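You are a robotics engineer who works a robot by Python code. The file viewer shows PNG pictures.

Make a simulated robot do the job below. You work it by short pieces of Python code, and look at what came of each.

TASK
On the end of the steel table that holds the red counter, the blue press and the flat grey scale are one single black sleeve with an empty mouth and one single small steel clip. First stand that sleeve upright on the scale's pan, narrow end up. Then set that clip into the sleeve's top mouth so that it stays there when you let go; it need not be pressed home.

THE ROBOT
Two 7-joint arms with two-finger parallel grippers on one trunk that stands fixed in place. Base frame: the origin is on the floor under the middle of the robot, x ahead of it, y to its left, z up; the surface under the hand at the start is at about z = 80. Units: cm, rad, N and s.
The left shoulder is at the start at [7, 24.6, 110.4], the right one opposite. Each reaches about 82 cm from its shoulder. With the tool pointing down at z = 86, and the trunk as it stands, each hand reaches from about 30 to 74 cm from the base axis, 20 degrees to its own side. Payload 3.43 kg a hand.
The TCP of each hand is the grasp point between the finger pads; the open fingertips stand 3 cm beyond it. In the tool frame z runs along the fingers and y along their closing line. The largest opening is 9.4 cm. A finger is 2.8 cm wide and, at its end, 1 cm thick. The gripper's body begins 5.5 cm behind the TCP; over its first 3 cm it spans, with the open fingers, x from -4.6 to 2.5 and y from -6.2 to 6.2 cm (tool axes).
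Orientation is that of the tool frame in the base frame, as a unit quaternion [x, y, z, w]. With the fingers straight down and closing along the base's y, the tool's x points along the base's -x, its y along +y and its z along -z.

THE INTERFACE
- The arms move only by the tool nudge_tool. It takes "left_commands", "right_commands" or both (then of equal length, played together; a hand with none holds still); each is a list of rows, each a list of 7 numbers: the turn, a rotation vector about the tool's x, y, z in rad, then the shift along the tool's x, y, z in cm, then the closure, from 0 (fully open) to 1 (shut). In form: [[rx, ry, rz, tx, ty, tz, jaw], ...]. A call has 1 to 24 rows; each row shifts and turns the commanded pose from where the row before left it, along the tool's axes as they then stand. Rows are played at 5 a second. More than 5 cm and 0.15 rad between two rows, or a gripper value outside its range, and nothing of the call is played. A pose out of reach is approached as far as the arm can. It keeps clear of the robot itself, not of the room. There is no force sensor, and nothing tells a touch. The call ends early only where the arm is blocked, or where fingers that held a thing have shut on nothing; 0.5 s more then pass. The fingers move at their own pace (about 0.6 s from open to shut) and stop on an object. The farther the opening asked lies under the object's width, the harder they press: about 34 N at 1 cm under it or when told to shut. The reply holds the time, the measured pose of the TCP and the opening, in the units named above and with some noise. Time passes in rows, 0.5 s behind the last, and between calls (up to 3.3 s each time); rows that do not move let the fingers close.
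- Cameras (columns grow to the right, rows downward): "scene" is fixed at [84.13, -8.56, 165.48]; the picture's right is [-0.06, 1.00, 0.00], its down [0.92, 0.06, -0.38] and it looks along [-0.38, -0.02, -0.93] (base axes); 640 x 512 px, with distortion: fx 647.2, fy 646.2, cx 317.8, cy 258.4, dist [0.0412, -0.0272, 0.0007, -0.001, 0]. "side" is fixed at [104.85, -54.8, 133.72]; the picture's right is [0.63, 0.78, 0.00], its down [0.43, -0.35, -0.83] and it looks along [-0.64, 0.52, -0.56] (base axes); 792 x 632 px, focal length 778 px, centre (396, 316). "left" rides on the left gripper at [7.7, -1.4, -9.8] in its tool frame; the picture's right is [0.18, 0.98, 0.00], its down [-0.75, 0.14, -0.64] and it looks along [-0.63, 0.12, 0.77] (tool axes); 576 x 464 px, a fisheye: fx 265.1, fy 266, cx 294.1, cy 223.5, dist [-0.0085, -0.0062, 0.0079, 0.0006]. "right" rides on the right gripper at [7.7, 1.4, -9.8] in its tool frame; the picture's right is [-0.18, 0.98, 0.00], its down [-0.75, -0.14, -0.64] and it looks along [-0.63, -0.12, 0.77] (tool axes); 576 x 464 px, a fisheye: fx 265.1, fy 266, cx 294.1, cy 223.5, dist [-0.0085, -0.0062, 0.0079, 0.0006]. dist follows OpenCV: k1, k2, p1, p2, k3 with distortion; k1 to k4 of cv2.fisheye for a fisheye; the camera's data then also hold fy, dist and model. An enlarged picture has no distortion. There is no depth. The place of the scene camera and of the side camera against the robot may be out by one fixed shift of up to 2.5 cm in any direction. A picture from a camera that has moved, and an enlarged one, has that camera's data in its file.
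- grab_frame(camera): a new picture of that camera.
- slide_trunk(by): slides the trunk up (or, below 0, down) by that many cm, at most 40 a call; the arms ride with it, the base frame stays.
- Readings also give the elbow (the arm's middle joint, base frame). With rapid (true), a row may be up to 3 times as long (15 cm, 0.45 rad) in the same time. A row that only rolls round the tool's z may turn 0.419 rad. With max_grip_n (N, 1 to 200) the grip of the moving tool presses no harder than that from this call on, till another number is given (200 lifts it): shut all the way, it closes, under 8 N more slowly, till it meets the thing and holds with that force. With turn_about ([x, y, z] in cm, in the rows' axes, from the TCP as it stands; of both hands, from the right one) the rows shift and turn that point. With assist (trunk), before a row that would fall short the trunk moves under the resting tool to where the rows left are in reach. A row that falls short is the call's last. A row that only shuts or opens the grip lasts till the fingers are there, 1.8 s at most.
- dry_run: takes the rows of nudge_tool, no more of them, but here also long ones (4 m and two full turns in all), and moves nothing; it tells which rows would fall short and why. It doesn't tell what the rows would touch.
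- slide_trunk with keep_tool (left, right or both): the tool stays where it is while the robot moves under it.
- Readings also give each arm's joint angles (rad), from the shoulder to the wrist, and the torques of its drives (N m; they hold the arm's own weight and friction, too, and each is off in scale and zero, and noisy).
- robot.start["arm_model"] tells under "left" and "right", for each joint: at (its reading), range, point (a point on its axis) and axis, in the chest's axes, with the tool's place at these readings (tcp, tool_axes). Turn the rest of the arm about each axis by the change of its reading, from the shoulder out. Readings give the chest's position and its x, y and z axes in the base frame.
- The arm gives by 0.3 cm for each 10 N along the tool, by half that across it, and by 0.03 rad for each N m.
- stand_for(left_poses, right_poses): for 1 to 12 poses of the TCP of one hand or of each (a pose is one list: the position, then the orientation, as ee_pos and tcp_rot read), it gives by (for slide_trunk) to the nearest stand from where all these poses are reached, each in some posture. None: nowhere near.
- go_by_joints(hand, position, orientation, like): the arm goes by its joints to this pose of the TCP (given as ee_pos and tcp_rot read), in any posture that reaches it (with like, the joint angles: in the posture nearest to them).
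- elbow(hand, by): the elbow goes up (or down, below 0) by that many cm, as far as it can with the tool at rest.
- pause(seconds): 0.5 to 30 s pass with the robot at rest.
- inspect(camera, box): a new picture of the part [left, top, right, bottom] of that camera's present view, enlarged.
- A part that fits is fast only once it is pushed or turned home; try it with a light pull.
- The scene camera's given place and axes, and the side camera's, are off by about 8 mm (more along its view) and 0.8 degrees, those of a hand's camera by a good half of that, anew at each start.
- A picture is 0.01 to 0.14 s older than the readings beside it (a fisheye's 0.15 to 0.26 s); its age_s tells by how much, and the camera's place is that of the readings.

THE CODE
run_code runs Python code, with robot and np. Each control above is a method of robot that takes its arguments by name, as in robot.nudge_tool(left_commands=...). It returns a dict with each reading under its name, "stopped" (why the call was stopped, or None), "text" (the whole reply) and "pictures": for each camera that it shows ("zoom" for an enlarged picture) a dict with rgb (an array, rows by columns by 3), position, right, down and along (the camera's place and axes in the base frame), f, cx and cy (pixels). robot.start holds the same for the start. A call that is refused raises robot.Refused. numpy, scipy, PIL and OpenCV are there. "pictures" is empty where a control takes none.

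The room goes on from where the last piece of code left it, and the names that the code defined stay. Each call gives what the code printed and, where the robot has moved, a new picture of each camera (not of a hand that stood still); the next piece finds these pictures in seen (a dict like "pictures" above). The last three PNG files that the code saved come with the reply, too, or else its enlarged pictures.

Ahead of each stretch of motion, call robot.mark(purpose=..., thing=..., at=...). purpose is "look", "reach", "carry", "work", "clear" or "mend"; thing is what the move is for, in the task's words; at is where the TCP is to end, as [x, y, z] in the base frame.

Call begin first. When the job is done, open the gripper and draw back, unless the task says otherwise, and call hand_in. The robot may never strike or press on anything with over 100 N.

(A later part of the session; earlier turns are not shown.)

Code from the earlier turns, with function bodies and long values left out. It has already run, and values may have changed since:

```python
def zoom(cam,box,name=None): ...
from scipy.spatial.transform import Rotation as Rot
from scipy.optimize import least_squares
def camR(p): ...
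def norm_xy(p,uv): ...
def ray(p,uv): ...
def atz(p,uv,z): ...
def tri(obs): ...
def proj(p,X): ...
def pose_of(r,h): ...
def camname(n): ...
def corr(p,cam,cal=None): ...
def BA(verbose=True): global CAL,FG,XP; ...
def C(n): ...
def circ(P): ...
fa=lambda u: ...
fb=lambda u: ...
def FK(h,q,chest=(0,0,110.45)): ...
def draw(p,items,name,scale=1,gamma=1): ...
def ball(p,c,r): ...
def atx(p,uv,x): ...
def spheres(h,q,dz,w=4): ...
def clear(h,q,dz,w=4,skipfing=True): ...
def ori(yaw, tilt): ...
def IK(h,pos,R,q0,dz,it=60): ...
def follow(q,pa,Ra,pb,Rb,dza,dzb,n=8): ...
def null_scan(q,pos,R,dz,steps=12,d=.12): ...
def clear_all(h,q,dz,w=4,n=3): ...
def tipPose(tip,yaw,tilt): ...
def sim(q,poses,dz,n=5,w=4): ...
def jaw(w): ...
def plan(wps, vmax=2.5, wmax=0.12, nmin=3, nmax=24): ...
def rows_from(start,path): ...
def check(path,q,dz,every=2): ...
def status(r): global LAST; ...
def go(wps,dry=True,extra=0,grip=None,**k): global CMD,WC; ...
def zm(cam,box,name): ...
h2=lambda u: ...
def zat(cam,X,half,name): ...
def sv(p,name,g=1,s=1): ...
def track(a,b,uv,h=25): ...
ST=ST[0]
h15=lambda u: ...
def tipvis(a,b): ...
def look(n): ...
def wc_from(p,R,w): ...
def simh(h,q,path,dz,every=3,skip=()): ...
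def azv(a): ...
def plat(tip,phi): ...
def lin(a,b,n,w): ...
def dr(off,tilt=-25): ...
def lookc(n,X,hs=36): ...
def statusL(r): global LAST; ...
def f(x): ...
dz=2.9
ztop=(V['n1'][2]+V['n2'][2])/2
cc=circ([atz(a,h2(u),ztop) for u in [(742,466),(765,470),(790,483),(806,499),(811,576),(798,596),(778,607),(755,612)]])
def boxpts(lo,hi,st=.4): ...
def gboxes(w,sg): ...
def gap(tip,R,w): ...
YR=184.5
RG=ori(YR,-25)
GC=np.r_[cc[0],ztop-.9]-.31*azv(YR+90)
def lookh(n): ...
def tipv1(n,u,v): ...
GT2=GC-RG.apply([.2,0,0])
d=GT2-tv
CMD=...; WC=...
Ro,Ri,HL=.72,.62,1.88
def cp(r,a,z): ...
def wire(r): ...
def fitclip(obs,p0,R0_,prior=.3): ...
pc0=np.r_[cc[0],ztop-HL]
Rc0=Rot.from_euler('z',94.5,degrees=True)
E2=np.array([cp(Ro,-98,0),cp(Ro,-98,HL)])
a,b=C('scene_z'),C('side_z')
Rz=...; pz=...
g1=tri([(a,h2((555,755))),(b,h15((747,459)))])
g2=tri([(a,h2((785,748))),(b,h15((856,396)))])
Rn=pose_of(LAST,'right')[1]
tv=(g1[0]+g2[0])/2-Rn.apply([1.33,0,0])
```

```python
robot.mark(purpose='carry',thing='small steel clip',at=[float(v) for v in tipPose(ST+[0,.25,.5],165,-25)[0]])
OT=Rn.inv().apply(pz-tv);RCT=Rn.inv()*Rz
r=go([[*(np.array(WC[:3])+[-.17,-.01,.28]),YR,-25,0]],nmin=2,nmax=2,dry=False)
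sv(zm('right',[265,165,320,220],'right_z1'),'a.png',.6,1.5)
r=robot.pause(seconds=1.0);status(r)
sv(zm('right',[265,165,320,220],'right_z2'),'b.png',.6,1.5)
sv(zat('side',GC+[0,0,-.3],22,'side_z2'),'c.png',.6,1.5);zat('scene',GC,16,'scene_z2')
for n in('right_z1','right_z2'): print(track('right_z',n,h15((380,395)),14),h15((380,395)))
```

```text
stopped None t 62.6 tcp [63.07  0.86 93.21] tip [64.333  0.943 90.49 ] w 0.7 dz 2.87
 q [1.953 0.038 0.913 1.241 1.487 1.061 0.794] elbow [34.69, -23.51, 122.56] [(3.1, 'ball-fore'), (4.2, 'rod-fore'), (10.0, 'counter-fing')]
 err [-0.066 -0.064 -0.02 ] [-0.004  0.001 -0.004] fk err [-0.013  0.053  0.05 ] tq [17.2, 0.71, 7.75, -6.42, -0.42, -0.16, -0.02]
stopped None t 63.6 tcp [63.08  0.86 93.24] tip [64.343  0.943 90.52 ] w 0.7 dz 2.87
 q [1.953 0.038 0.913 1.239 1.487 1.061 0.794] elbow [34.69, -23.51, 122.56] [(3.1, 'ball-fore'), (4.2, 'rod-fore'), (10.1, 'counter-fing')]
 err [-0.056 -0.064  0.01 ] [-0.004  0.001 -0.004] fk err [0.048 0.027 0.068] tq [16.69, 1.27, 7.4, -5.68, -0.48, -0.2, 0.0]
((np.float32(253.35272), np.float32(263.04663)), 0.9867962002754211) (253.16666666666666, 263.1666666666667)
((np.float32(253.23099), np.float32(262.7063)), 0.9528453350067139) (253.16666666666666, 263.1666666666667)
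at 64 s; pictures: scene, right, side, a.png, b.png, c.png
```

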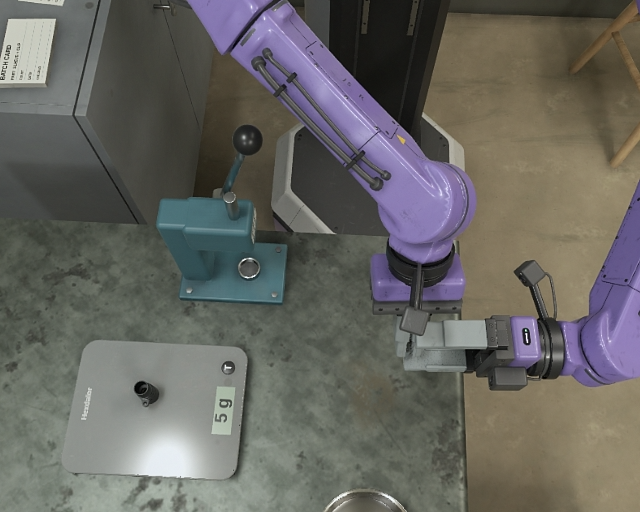

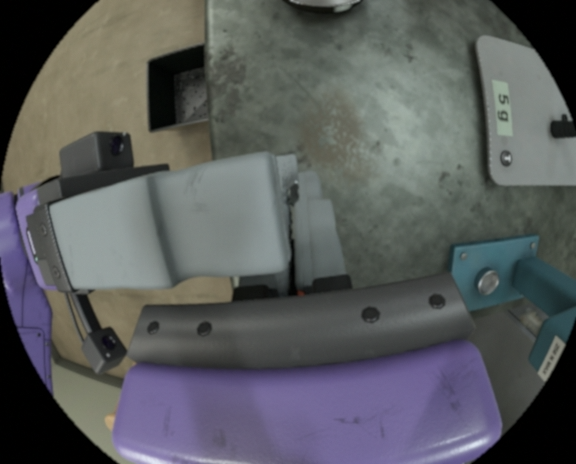

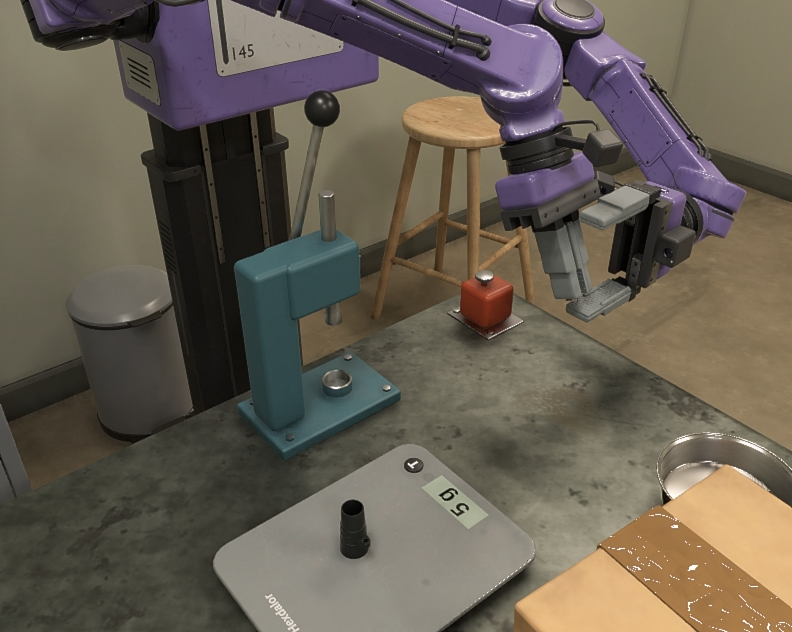

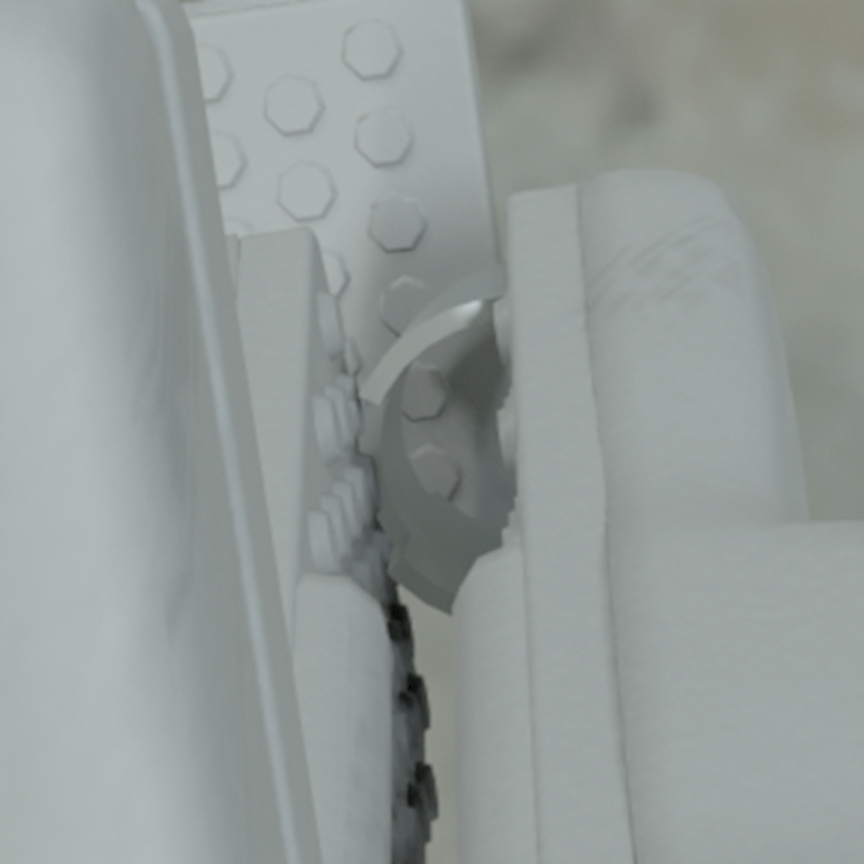

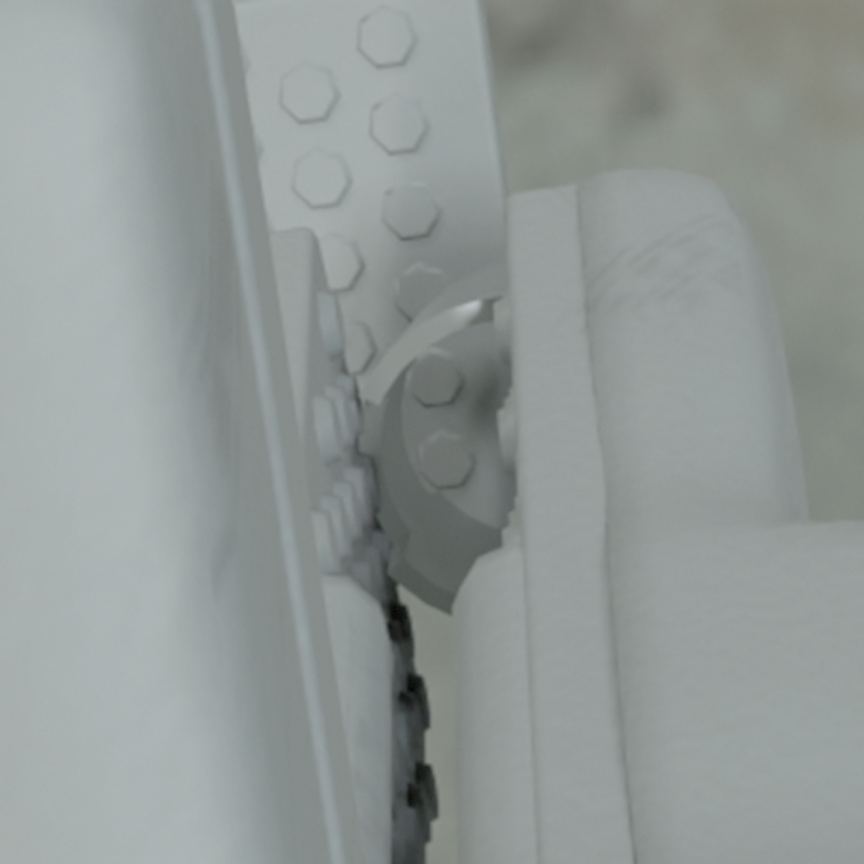

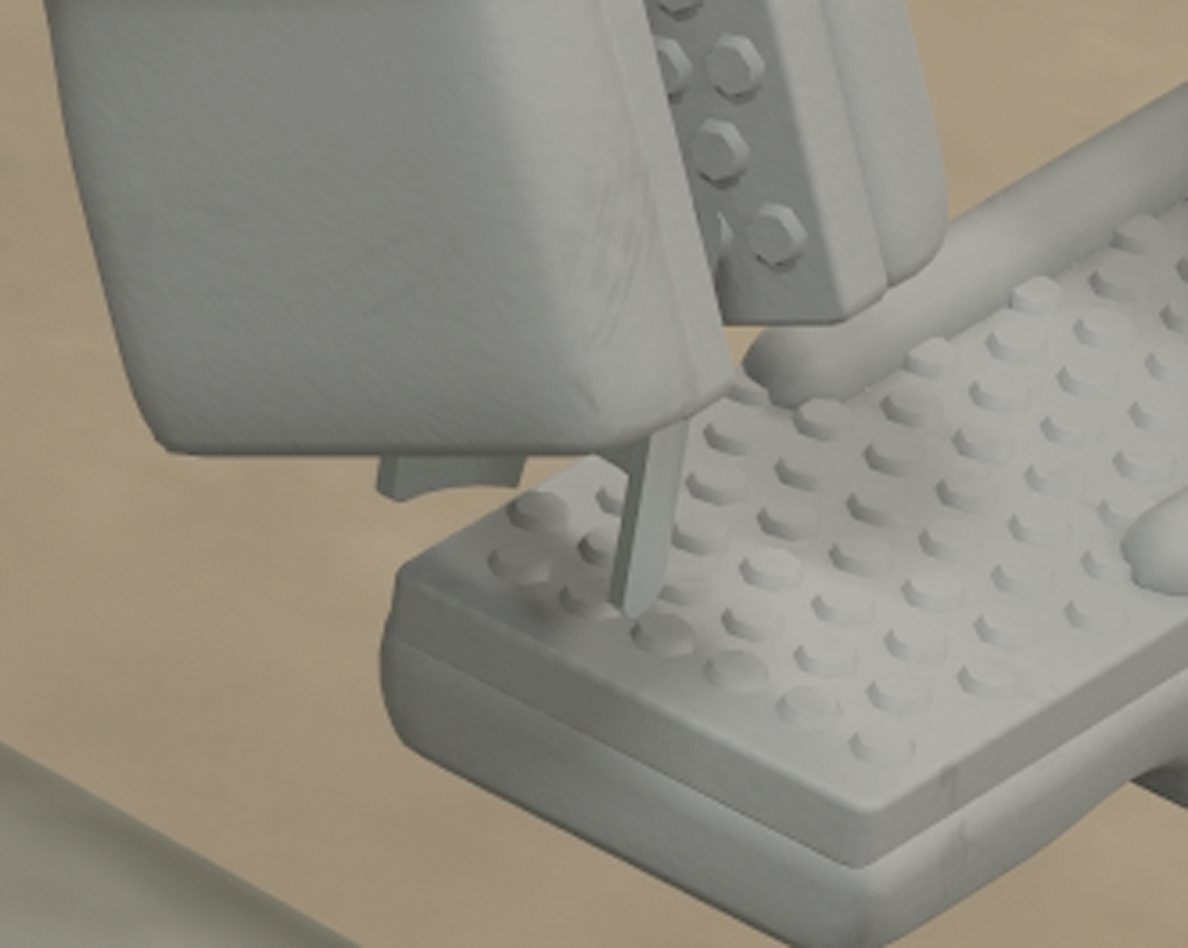

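```python
RI=ori(148,-25);TI=ST+[0,0,.7]-RI.apply(OT)-[.03,-.1,.1];print(TI)
w0=np.array(WC[:3])
wps=[[*(w0+[-1.2,-.6,1.8]),YR,-25,0],[*(w0+[-1.0,-4.5,4.8]),182,-25,0],[65.5,-12,97.3,171,-25,0],[68.3,-22,97,157,-25,0],[69.9,-29.6,93.5,149,-25,0],[*TI,148,-25,0]]
path=plan([WC]+wps,vmax=2.0)
g=min(gap(p_+R_.apply([0,0,3])+[0,-.15,.1],R_,.7)[0] for p_,R_,w_ in path[:8]);print(g)
simh('right',LAST['right_joint angles'],path,dz,2)
qq=np.array(LAST['right_joint angles']);m=9
for p_,R_,w_ in path:
    qq,e,P=IK('right',p_,R_,qq,dz);m=min(m,clear('right',qq,dz,1.5)[0])
print(m)
def look(n):
    sv(zm('right',[260,157,330,227],'right_'+n),'a.png',.55,1.5)
    sv(zat('side',ST+[0,0,.6],30,'side_'+n),'b.png',.6,1.5)
    sv(zat('scene',ST+[0,0,.6],22,'scene_'+n),'c.png',.6,2)
if m>2.9 and g[0]>.7:
    r=go(wps,vmax=2.0)
    if r: look('A')
```

```text
[ 70.162 -30.724  88.193]
(1.28, 'Ltip-1', 'Rrail')
0 [62.7  0.8 93.8]  [1.97 0.05 0.92 1.27 1.48 1.06 0.8 ] [ 34. -24. 123.] [(3.4, 'ball-fore'), (4.4, 'rod-fore')]
2 [62.  -0.5 96.1]  [2.03 0.11 0.92 1.35 1.49 1.08 0.8 ] [ 34. -25. 125.] [(4.4, 'ball-fore'), (5.4, 'rod-fore')]
4 [62.1 -3.7 98.1]  [2.09 0.19 0.91 1.41 1.5  1.1  0.79] [ 33. -28. 126.] [(4.5, 'ball-fore'), (5.6, 'rod-fore')]
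6 [62.8 -7.  99.2]  [2.12 0.25 0.89 1.43 1.5  1.13 0.79] [ 32. -29. 127.] [(4.3, 'ball-fore'), (5.4, 'rod-fore')]
8 [ 63.9 -10.5  99.9]  [2.14 0.29 0.86 1.42 1.51 1.15 0.8 ] [ 32. -31. 127.] [(4.1, 'ball-fore'), (5.1, 'rod-fore')]
10 [ 64.9 -13.9 100. ]  [2.15 0.33 0.83 1.4  1.5  1.17 0.81] [ 32. -32. 127.] [(3.8, 'ball-fore'), (4.9, 'rod-fore')]
12 [ 65.9 -17.4  99.9]  [2.14 0.36 0.79 1.36 1.5  1.18 0.83] [ 32. -33. 127.] [(4.1, 'ball-fore'), (5.1, 'rod-fore')]
14 [ 66.9 -20.8  99.8]  [2.13 0.39 0.77 1.31 1.5  1.2  0.83] [ 31. -34. 126.] [(4.9, 'ball-fore'), (5.9, 'rod-fore')]
16 [ 67.8 -24.4  99.1]  [2.11 0.42 0.74 1.27 1.5  1.2  0.83] [ 31. -35. 126.] [(5.9, 'ball-fore'), (7.0, 'rod-fore')]
18 [ 68.6 -27.9  97.3]  [2.07 0.45 0.71 1.22 1.5  1.18 0.83] [ 32. -35. 124.] [(6.9, 'ball-fore'), (7.6, 'col-fbox')]
20 [ 68.9 -29.5  94.9]  [2.02 0.46 0.7  1.18 1.49 1.14 0.86] [ 32. -36. 123.] [(6.9, 'ball-fore'), (7.3, 'col-body')]
22 [ 69.1 -30.   91.6]  [1.95 0.46 0.7  1.16 1.48 1.08 0.9 ] [ 33. -36. 121.] [(6.2, 'scale-fing'), (6.5, 'ball-fore')]
23 [ 69.1 -30.1  90.9]  [1.94 0.46 0.7  1.16 1.48 1.07 0.91] [ 33. -36. 121.] [(5.5, 'scale-fing'), (6.3, 'ram-fore')]

3.4
stopped None t 68.9 tcp [ 68.87 -30.22  91.08] tip [ 69.937 -30.897  88.359] w 0.7 dz 2.88
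 q [1.953 0.454 0.682 1.166 1.491 1.068 0.908] elbow [32.61, -35.76, 121.4] [(5.6, 'scale-fing'), (6.4, 'ball-fore'), (6.4, 'ram-fore')]
 err [-0.217 -0.168  0.168] [-0.002  0.003 -0.   ] fk err [ 0.027  0.102 -0.022] tq [17.42, -2.2, 7.07, -6.03, -0.54, -0.25, 0.03]
at 69 s; pictures: scene, right, side, a.png, b.png, c.png
```

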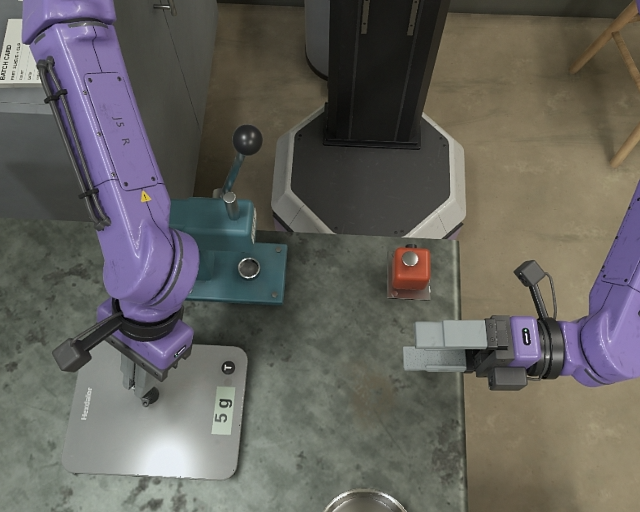

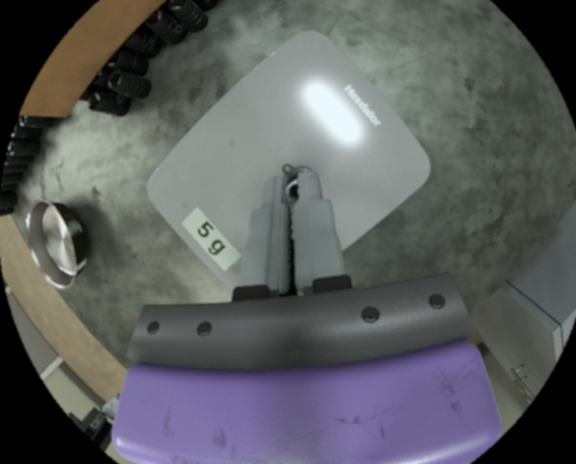

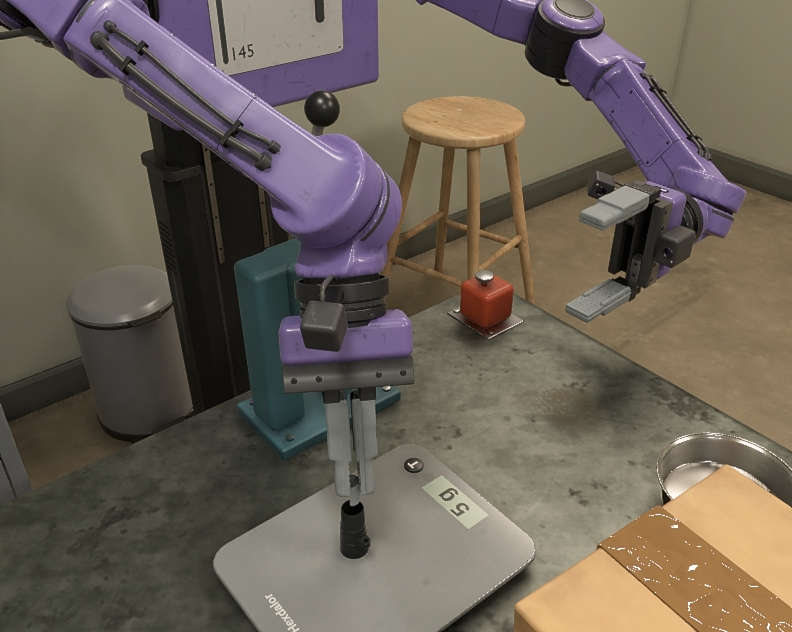

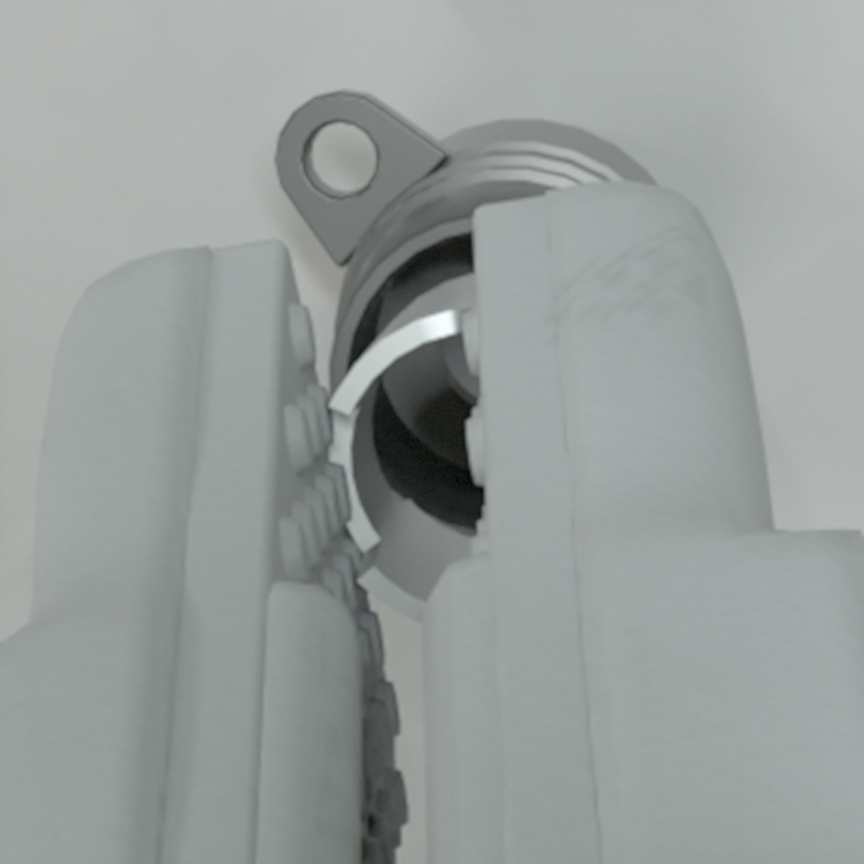

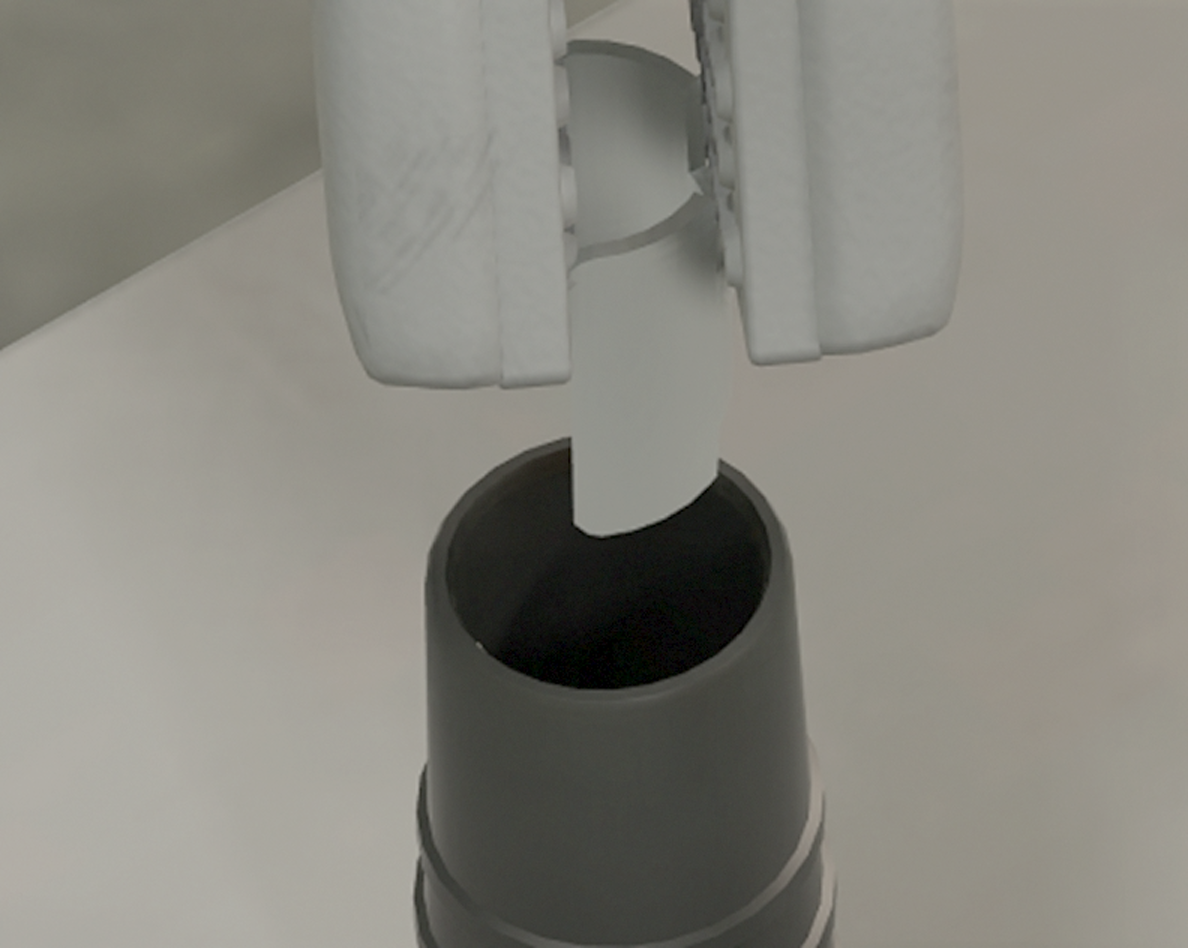

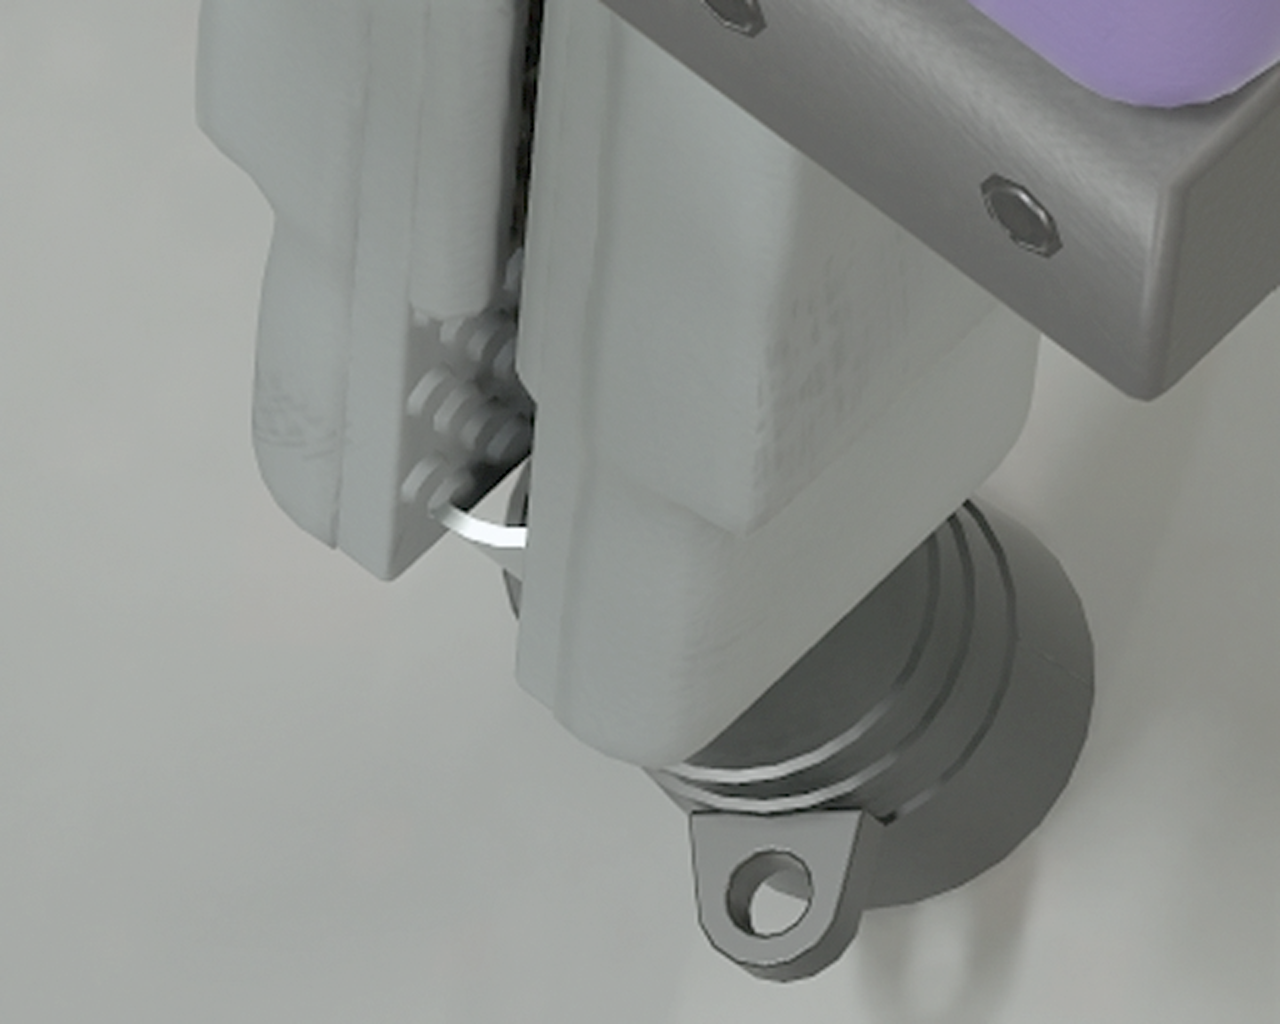

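```python
c1=circ([atz(C('side_m'),h15(u),ST[2]) for u in [(489,555),(720,545),(608,462),(600,639),(520,494),(690,608),(690,491),(520,610)]])
c2=circ([atz(C('scene_m'),h2(u),ST[2]) for u in [(572,535),(757,508),(674,430),(655,615)]]);print(c1,c2,ST)
LO={'side':np.r_[ST[:2]-c1[0],0],'scene':np.r_[ST[:2]-c2[0],0]}
def CLc(n):
    p=C(n);p['position']=p['position']+LO[camname(n)];return p
a,b=CLc('scene_A'),CLc('side_A')
g1=tri([(a,h2((388,581))),(b,h15((571,381)))]);g2=tri([(a,h2((515,680))),(b,h15((751,363)))]);Rn=pose_of(LAST,'right')[1]
tvA=(g1[0]+g2[0])/2-Rn.apply([1.33,0,0]);oA=tvA+Rn.apply(OT);print(g1,g2,tvA,'origin via fingers',oA,oA-ST)
arc=lambda r,a0,a1,z:np.array([cp(r,t,z) for t in np.linspace(a0,a1,30)])
obs=[(b,cp(Ro,-98,.07),h15((574,523)))]+[(b,arc(Ro,-95,-30,0),h15(u)) for u in[(600,537),(660,521),(700,491)]]+[(b,arc(Ro,-95,-30,HL),h15(u)) for u in[(600,258),(650,244),(690,220)]]+[(b,arc(Ro,95,30,HL),h15(u)) for u in[(590,39),(640,46),(690,72)]]+[(b,E2,h15((571,445)))]+[(a,arc(Ro,-95,-30,HL),h2(u)) for u in[(450,527),(480,542),(520,548)]]
pA_,RA_=fitclip(obs,oA,Rn*RCT,.012);print(pA_-ST)
ring=lambda c,r:np.array([c+cp(r,t,0) for t in np.linspace(0,360,73)])
for cam,nm,s_ in((a,'c.png',2),(b,'b.png',1.5)): draw(cam,[(pA_+RA_.apply(wire(Ro)),(255,0,0)),(ring(ST,.79),(0,255,0))],nm,s_,.6)
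# hand camera: shift it so that the clip's top corners agree, then see the rim
hc=C('right_A')
def f(x):
    q=dict(hc);q['position']=hc['position']+np.r_[x,0]
    return np.r_[proj(q,pA_+RA_.apply(cp(Ro,-33,HL)))[0]-h15((330,407)),proj(q,pA_+RA_.apply(cp(Ro,33,HL)))[0]-h15((357,578))]
s=least_squares(f,[0,0]);print(s.x,s.fun);hc['position']=hc['position']+np.r_[s.x,0]
draw(hc,[(pA_+RA_.apply(wire(Ri)),(255,0,0)),(ring(ST,.79),(0,255,0))],'a.png',1.5,.55)
```

```text
(array([ 70.122, -31.081]), np.float64(0.7924963233632192), array([ 0.006,  0.001,  0.007,  0.005,  0.004,  0.01 , -0.016, -0.018])) (array([ 70.082, -31.132]), np.float64(0.7972244000977403), array([-0.001, -0.001,  0.001,  0.001])) [ 70.112 -31.108  86.636]
(array([ 70.89 , -31.801,  89.052]), [0.0, 0.0]) (array([ 71.351, -31.071,  89.062]), [0.0, 0.0]) [ 70.097 -30.798  88.496] origin via fingers [ 70.013 -31.084  87.54 ] [-0.098  0.024  0.904]
fit res(0.1mm) [ 0.5  0.7  1.6  1.3 -0.5  0.1 -0.2 -0.2 -0.5 -0.9 -0.3 -0.6 -0.9  0.3  1.  -1.8 -0.1 -1. ]
 origin [ 70.017 -31.127  87.569] axis [0.004 0.013 1.   ] back az 57.06251099796898 sd [0.01  0.012 0.009 0.008 0.004 0.01 ]
[-0.094 -0.019  0.933]
[-0.061  0.039] [ 0.021 -0.864 -0.025  0.888]
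at 69 s; pictures: c.png, b.png, a.png
```

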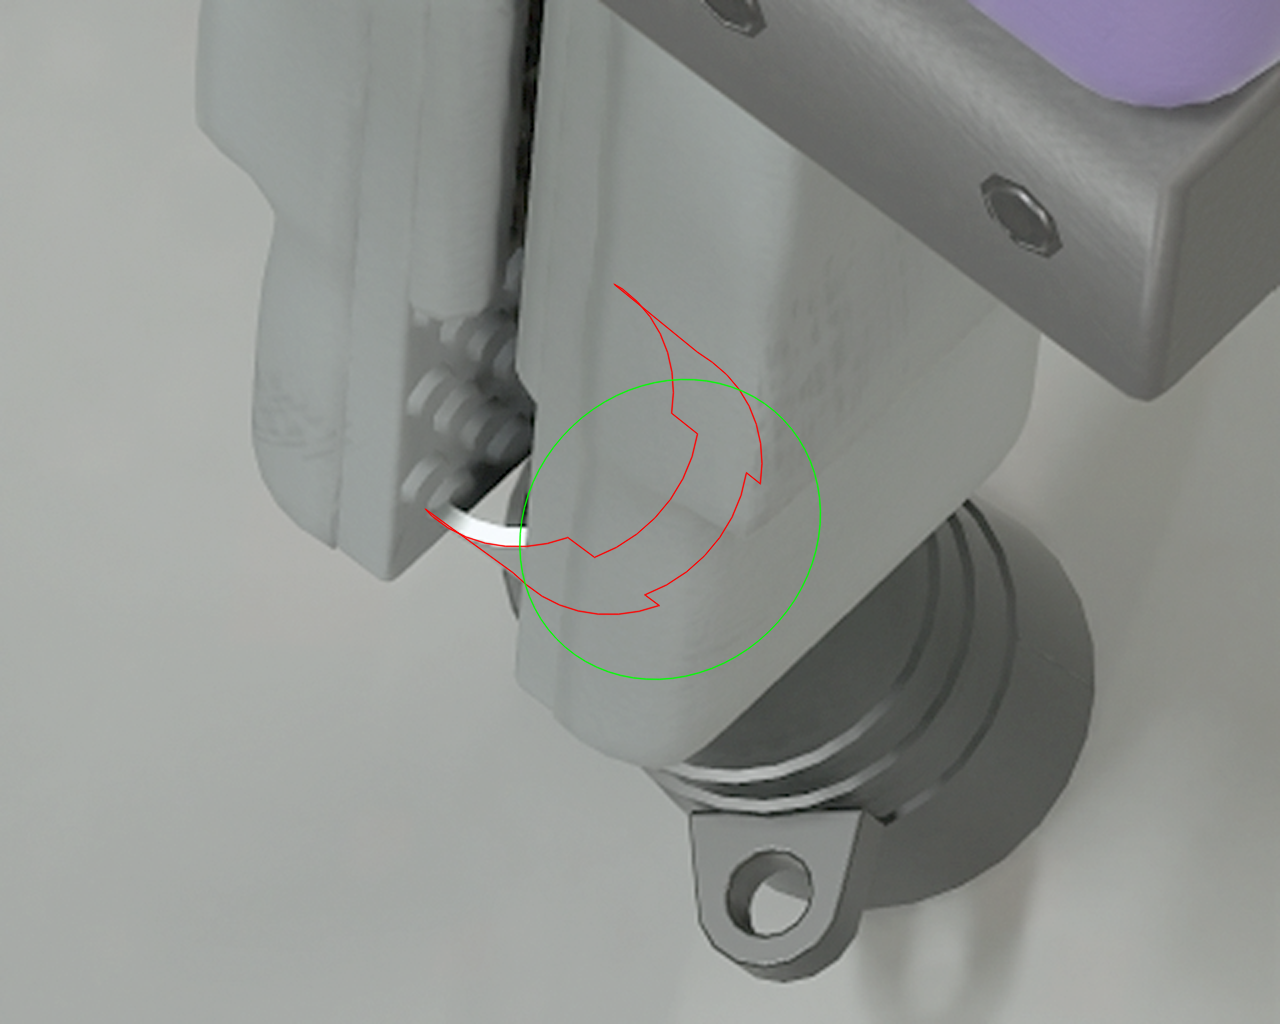

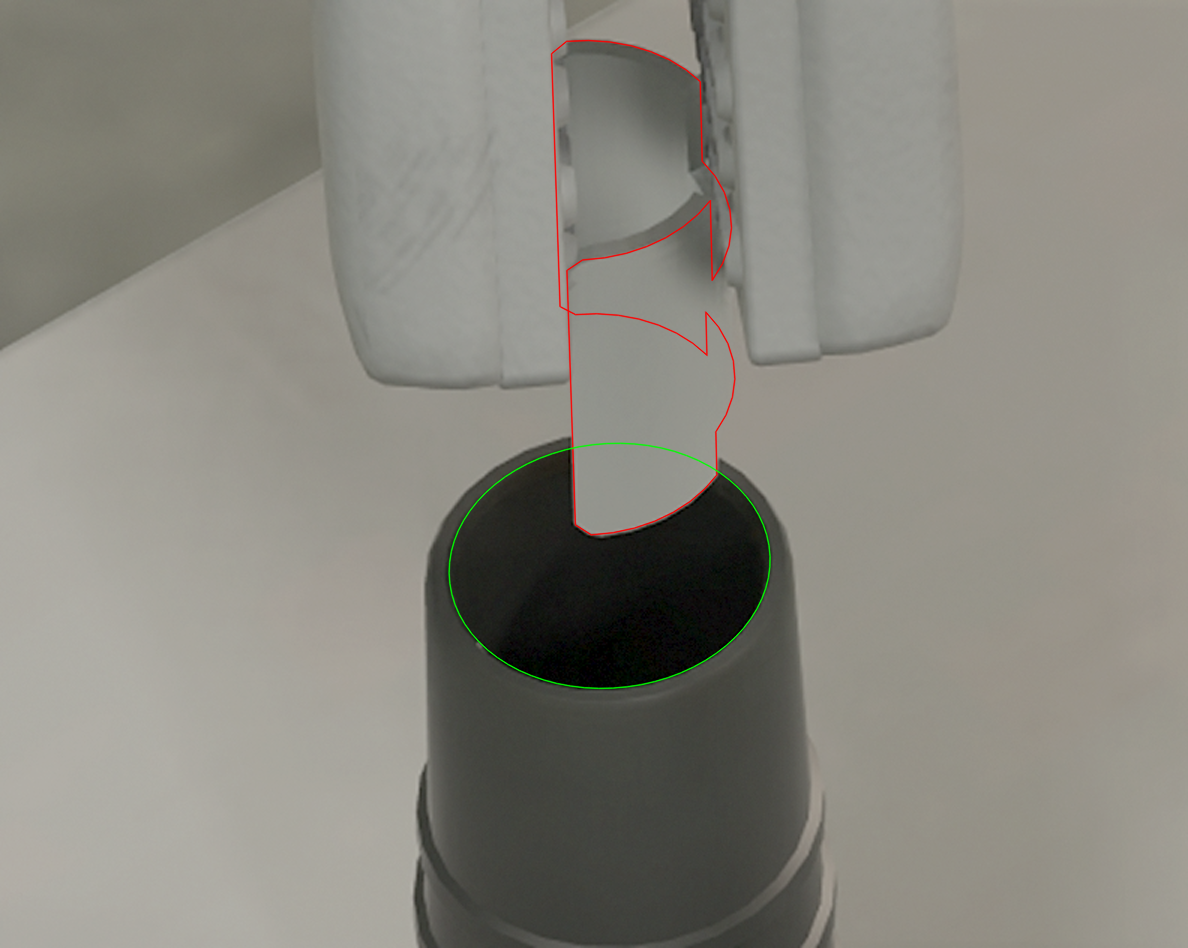

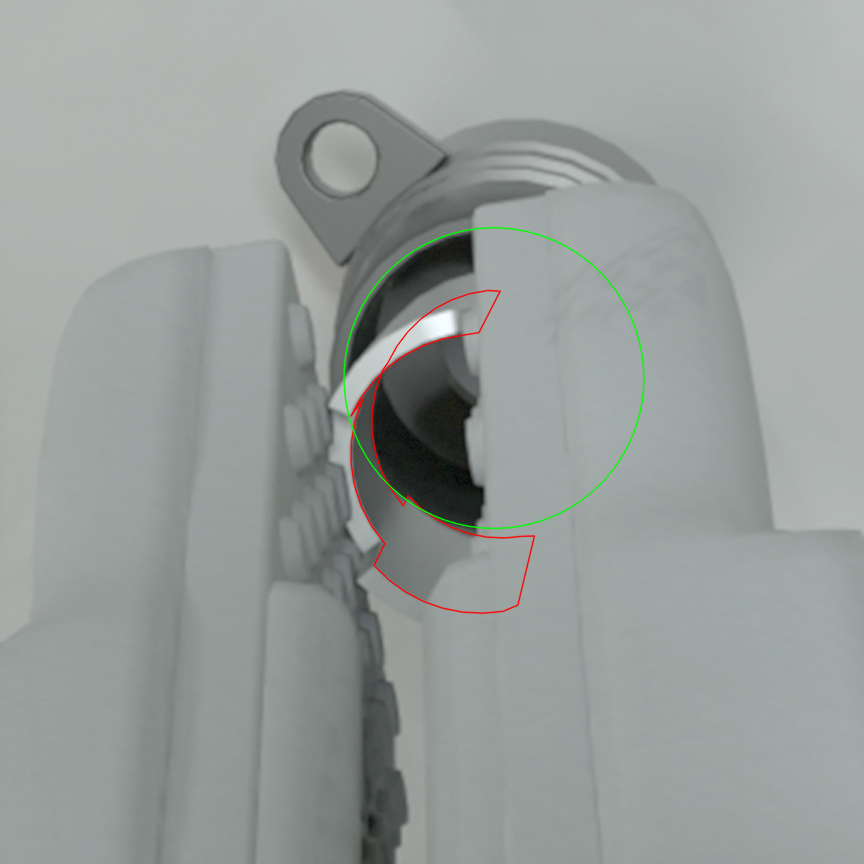

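```python
AIM=ST+.07*azv(237)-.01*azv(-33)
def meas(n):
    a,b=CLc('scene_'+n),CLc('side_'+n);a0,b0=CLc('scene_A'),CLc('side_A')
    u0,v0=h2((388,581)),h15((571,381))
    ta=track('scene_A','scene_'+n,h2((370,520)),35);tb=track('side_A','side_'+n,h15((470,240)),50)
    du=np.array(ta[0])-h2((370,520));dv=np.array(tb[0])-h15((470,240))
    g=tri([(a,u0+du),(b,v0+dv)]);d=g[0]-tri([(a0,u0),(b0,v0)])[0]
    o=pA_+d;e=o-ST;print('score',round(ta[1],2),round(tb[1],2),g[1],'moved',d,'offset',e,'chord',round(e@azv(-33),3),'to opening',round(e@azv(237),3))
    draw(b,[(o+RA_.apply(wire(Ro)),(255,0,0)),(ring(ST,.79),(0,255,0))],'b.png',1.5,.6)
    return o
d=AIM+[0,0,.15]-pA_;print(d)
r=go([[*(np.array(WC[:3])+d),148,-25,0]],nmin=3,nmax=3,dry=False,extra=1)
look('B');oB=meas('B')
```

```text
[ 0.048 -0.034 -0.783]
stopped None t 69.9 tcp [ 69.22 -30.08  90.27] tip [ 70.287 -30.757  87.549] w 0.7 dz 2.88
 q [1.932 0.447 0.686 1.147 1.491 1.059 0.908] elbow [33.15, -35.25, 120.9] [(4.9, 'scale-fing'), (6.1, 'ram-fore'), (6.3, 'ball-fore')]
 err [0.085 0.006 0.141] [-0.002  0.003 -0.   ] fk err [-0.11  -0.015  0.097] tq [17.48, -2.3, 6.72, -6.47, -0.5, -0.31, 0.02]
score 0.99 0.95 [0.01, 0.01] moved [ 0.217  0.019 -0.744] offset [ 0.123 -0.     0.188] chord 0.103 to opening -0.067
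at 70 s; pictures: scene, right, side, a.png, c.png, b.png
```

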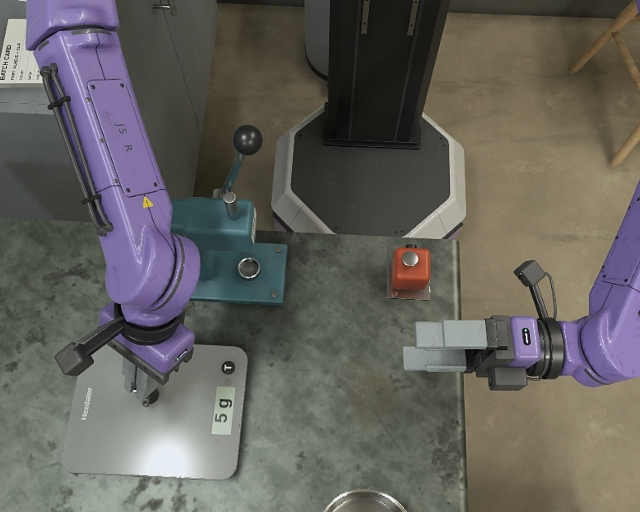

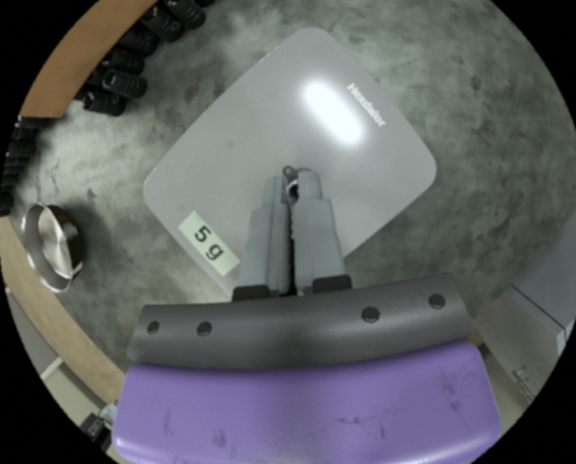

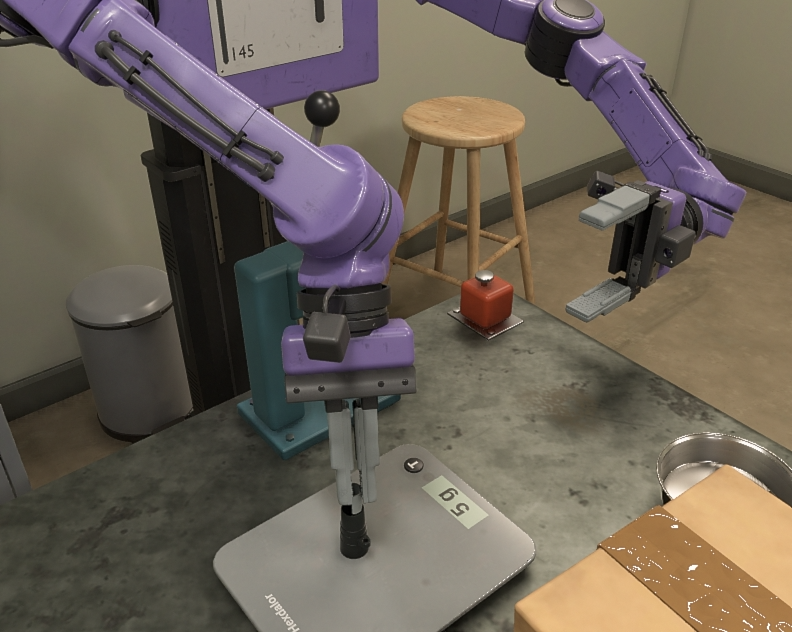

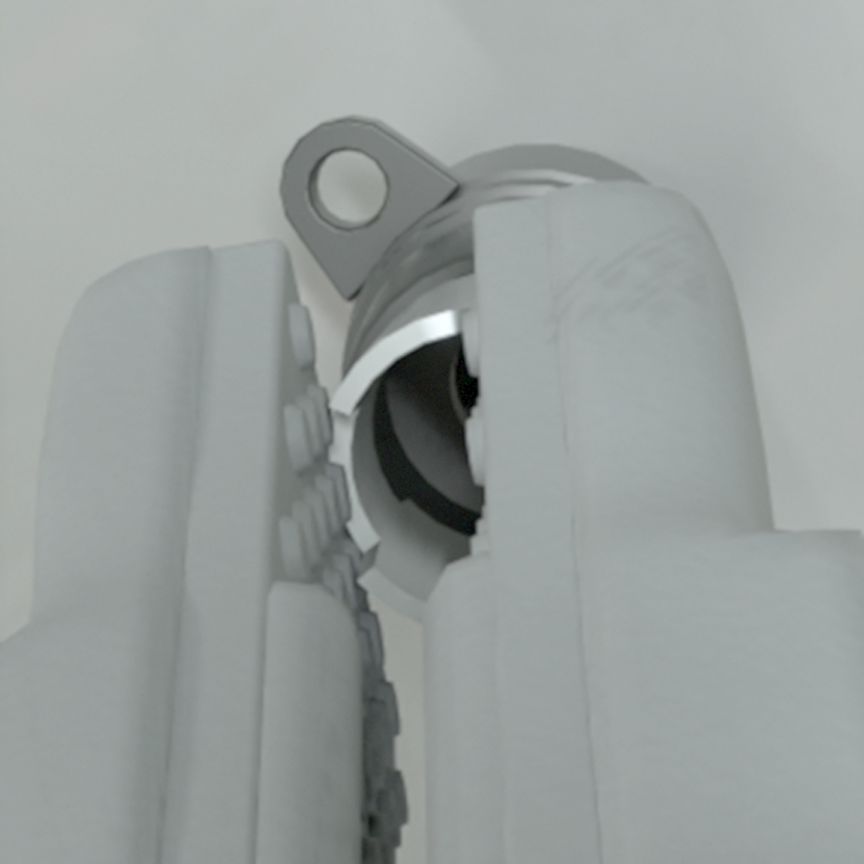

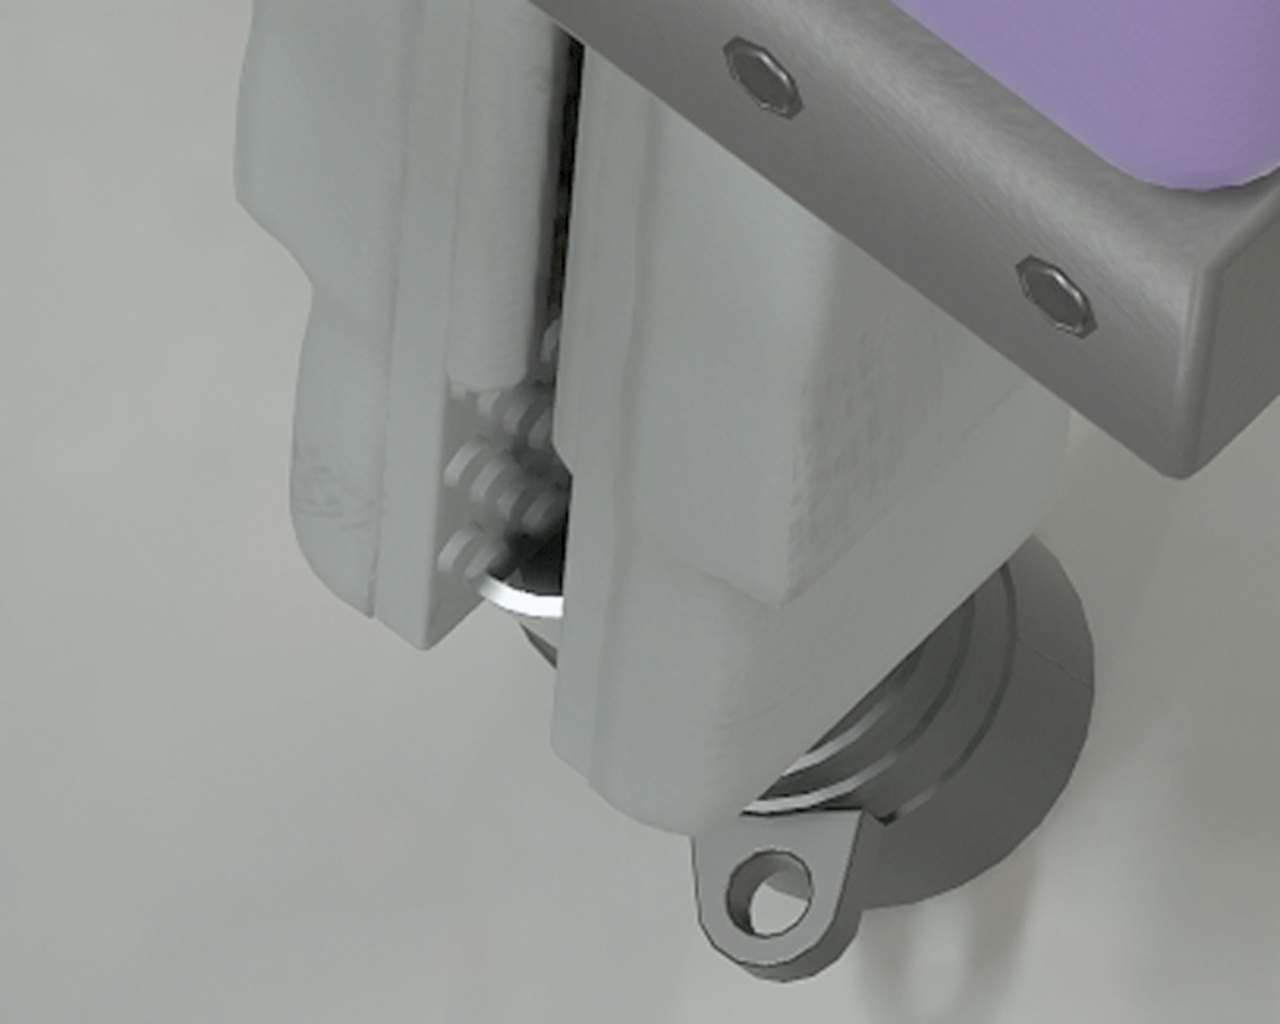

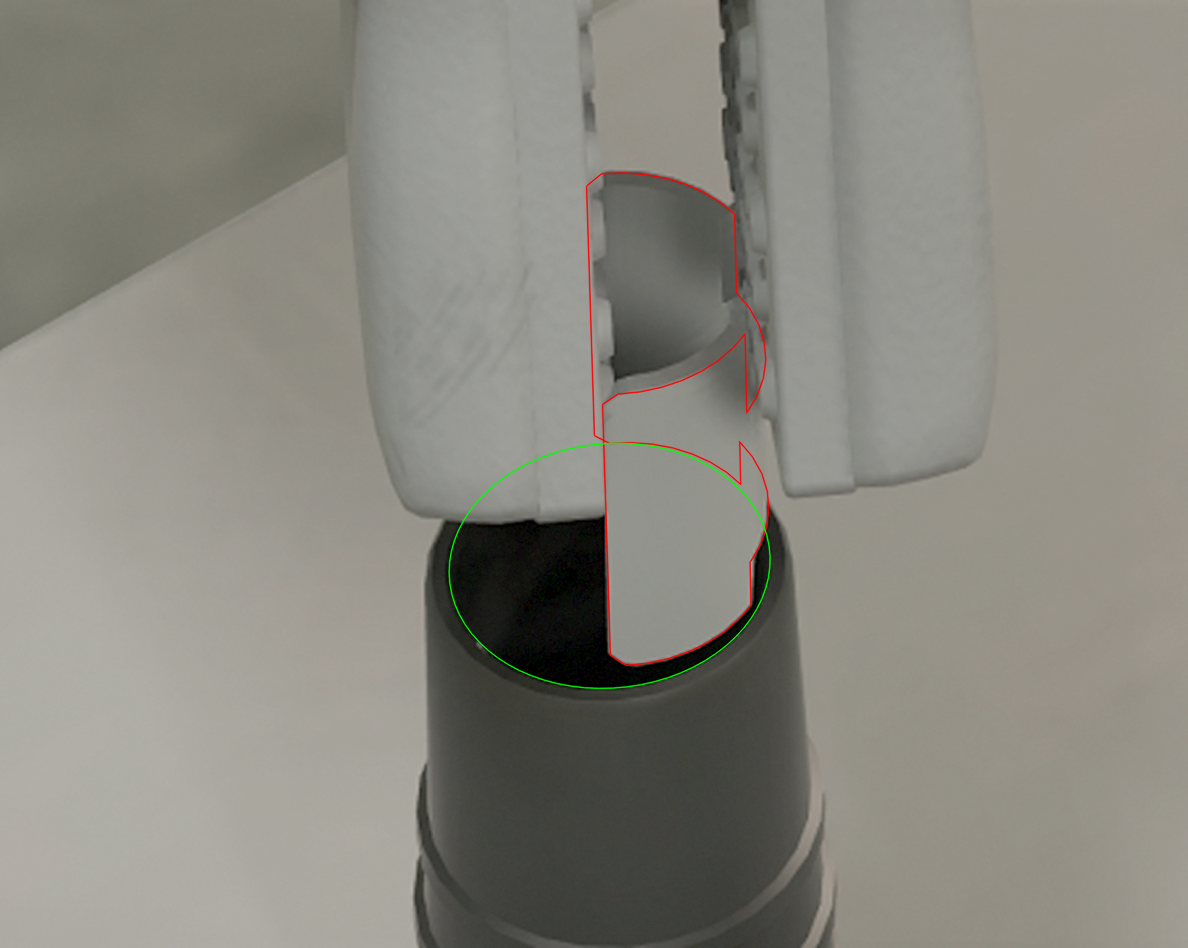

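```python
r=robot.pause(seconds=.7);status(r);look('C');oC=meas('C');print(oC-oB)
```

```text
stopped None t 70.6 tcp [ 69.22 -30.09  90.25] tip [ 70.28  -30.772  87.528] w 0.7 dz 2.88
 q [1.932 0.447 0.686 1.145 1.491 1.059 0.908] elbow [33.01, -35.29, 120.63] [(5.0, 'scale-fing'), (6.2, 'ram-fore'), (6.4, 'ball-fore')]
 err [ 0.085 -0.004  0.121] [-0.003  0.005 -0.001] fk err [-0.06  -0.062  0.167] tq [18.01, -1.93, 7.01, -6.16, -0.45, -0.17, 0.02]
score 0.99 0.95 [0.01, 0.01] moved [ 0.217  0.01  -0.769] offset [ 0.123 -0.009  0.163] chord 0.108 to opening -0.059
[ 0.    -0.009 -0.025]
at 71 s; pictures: scene, side, a.png, c.png, b.png
```

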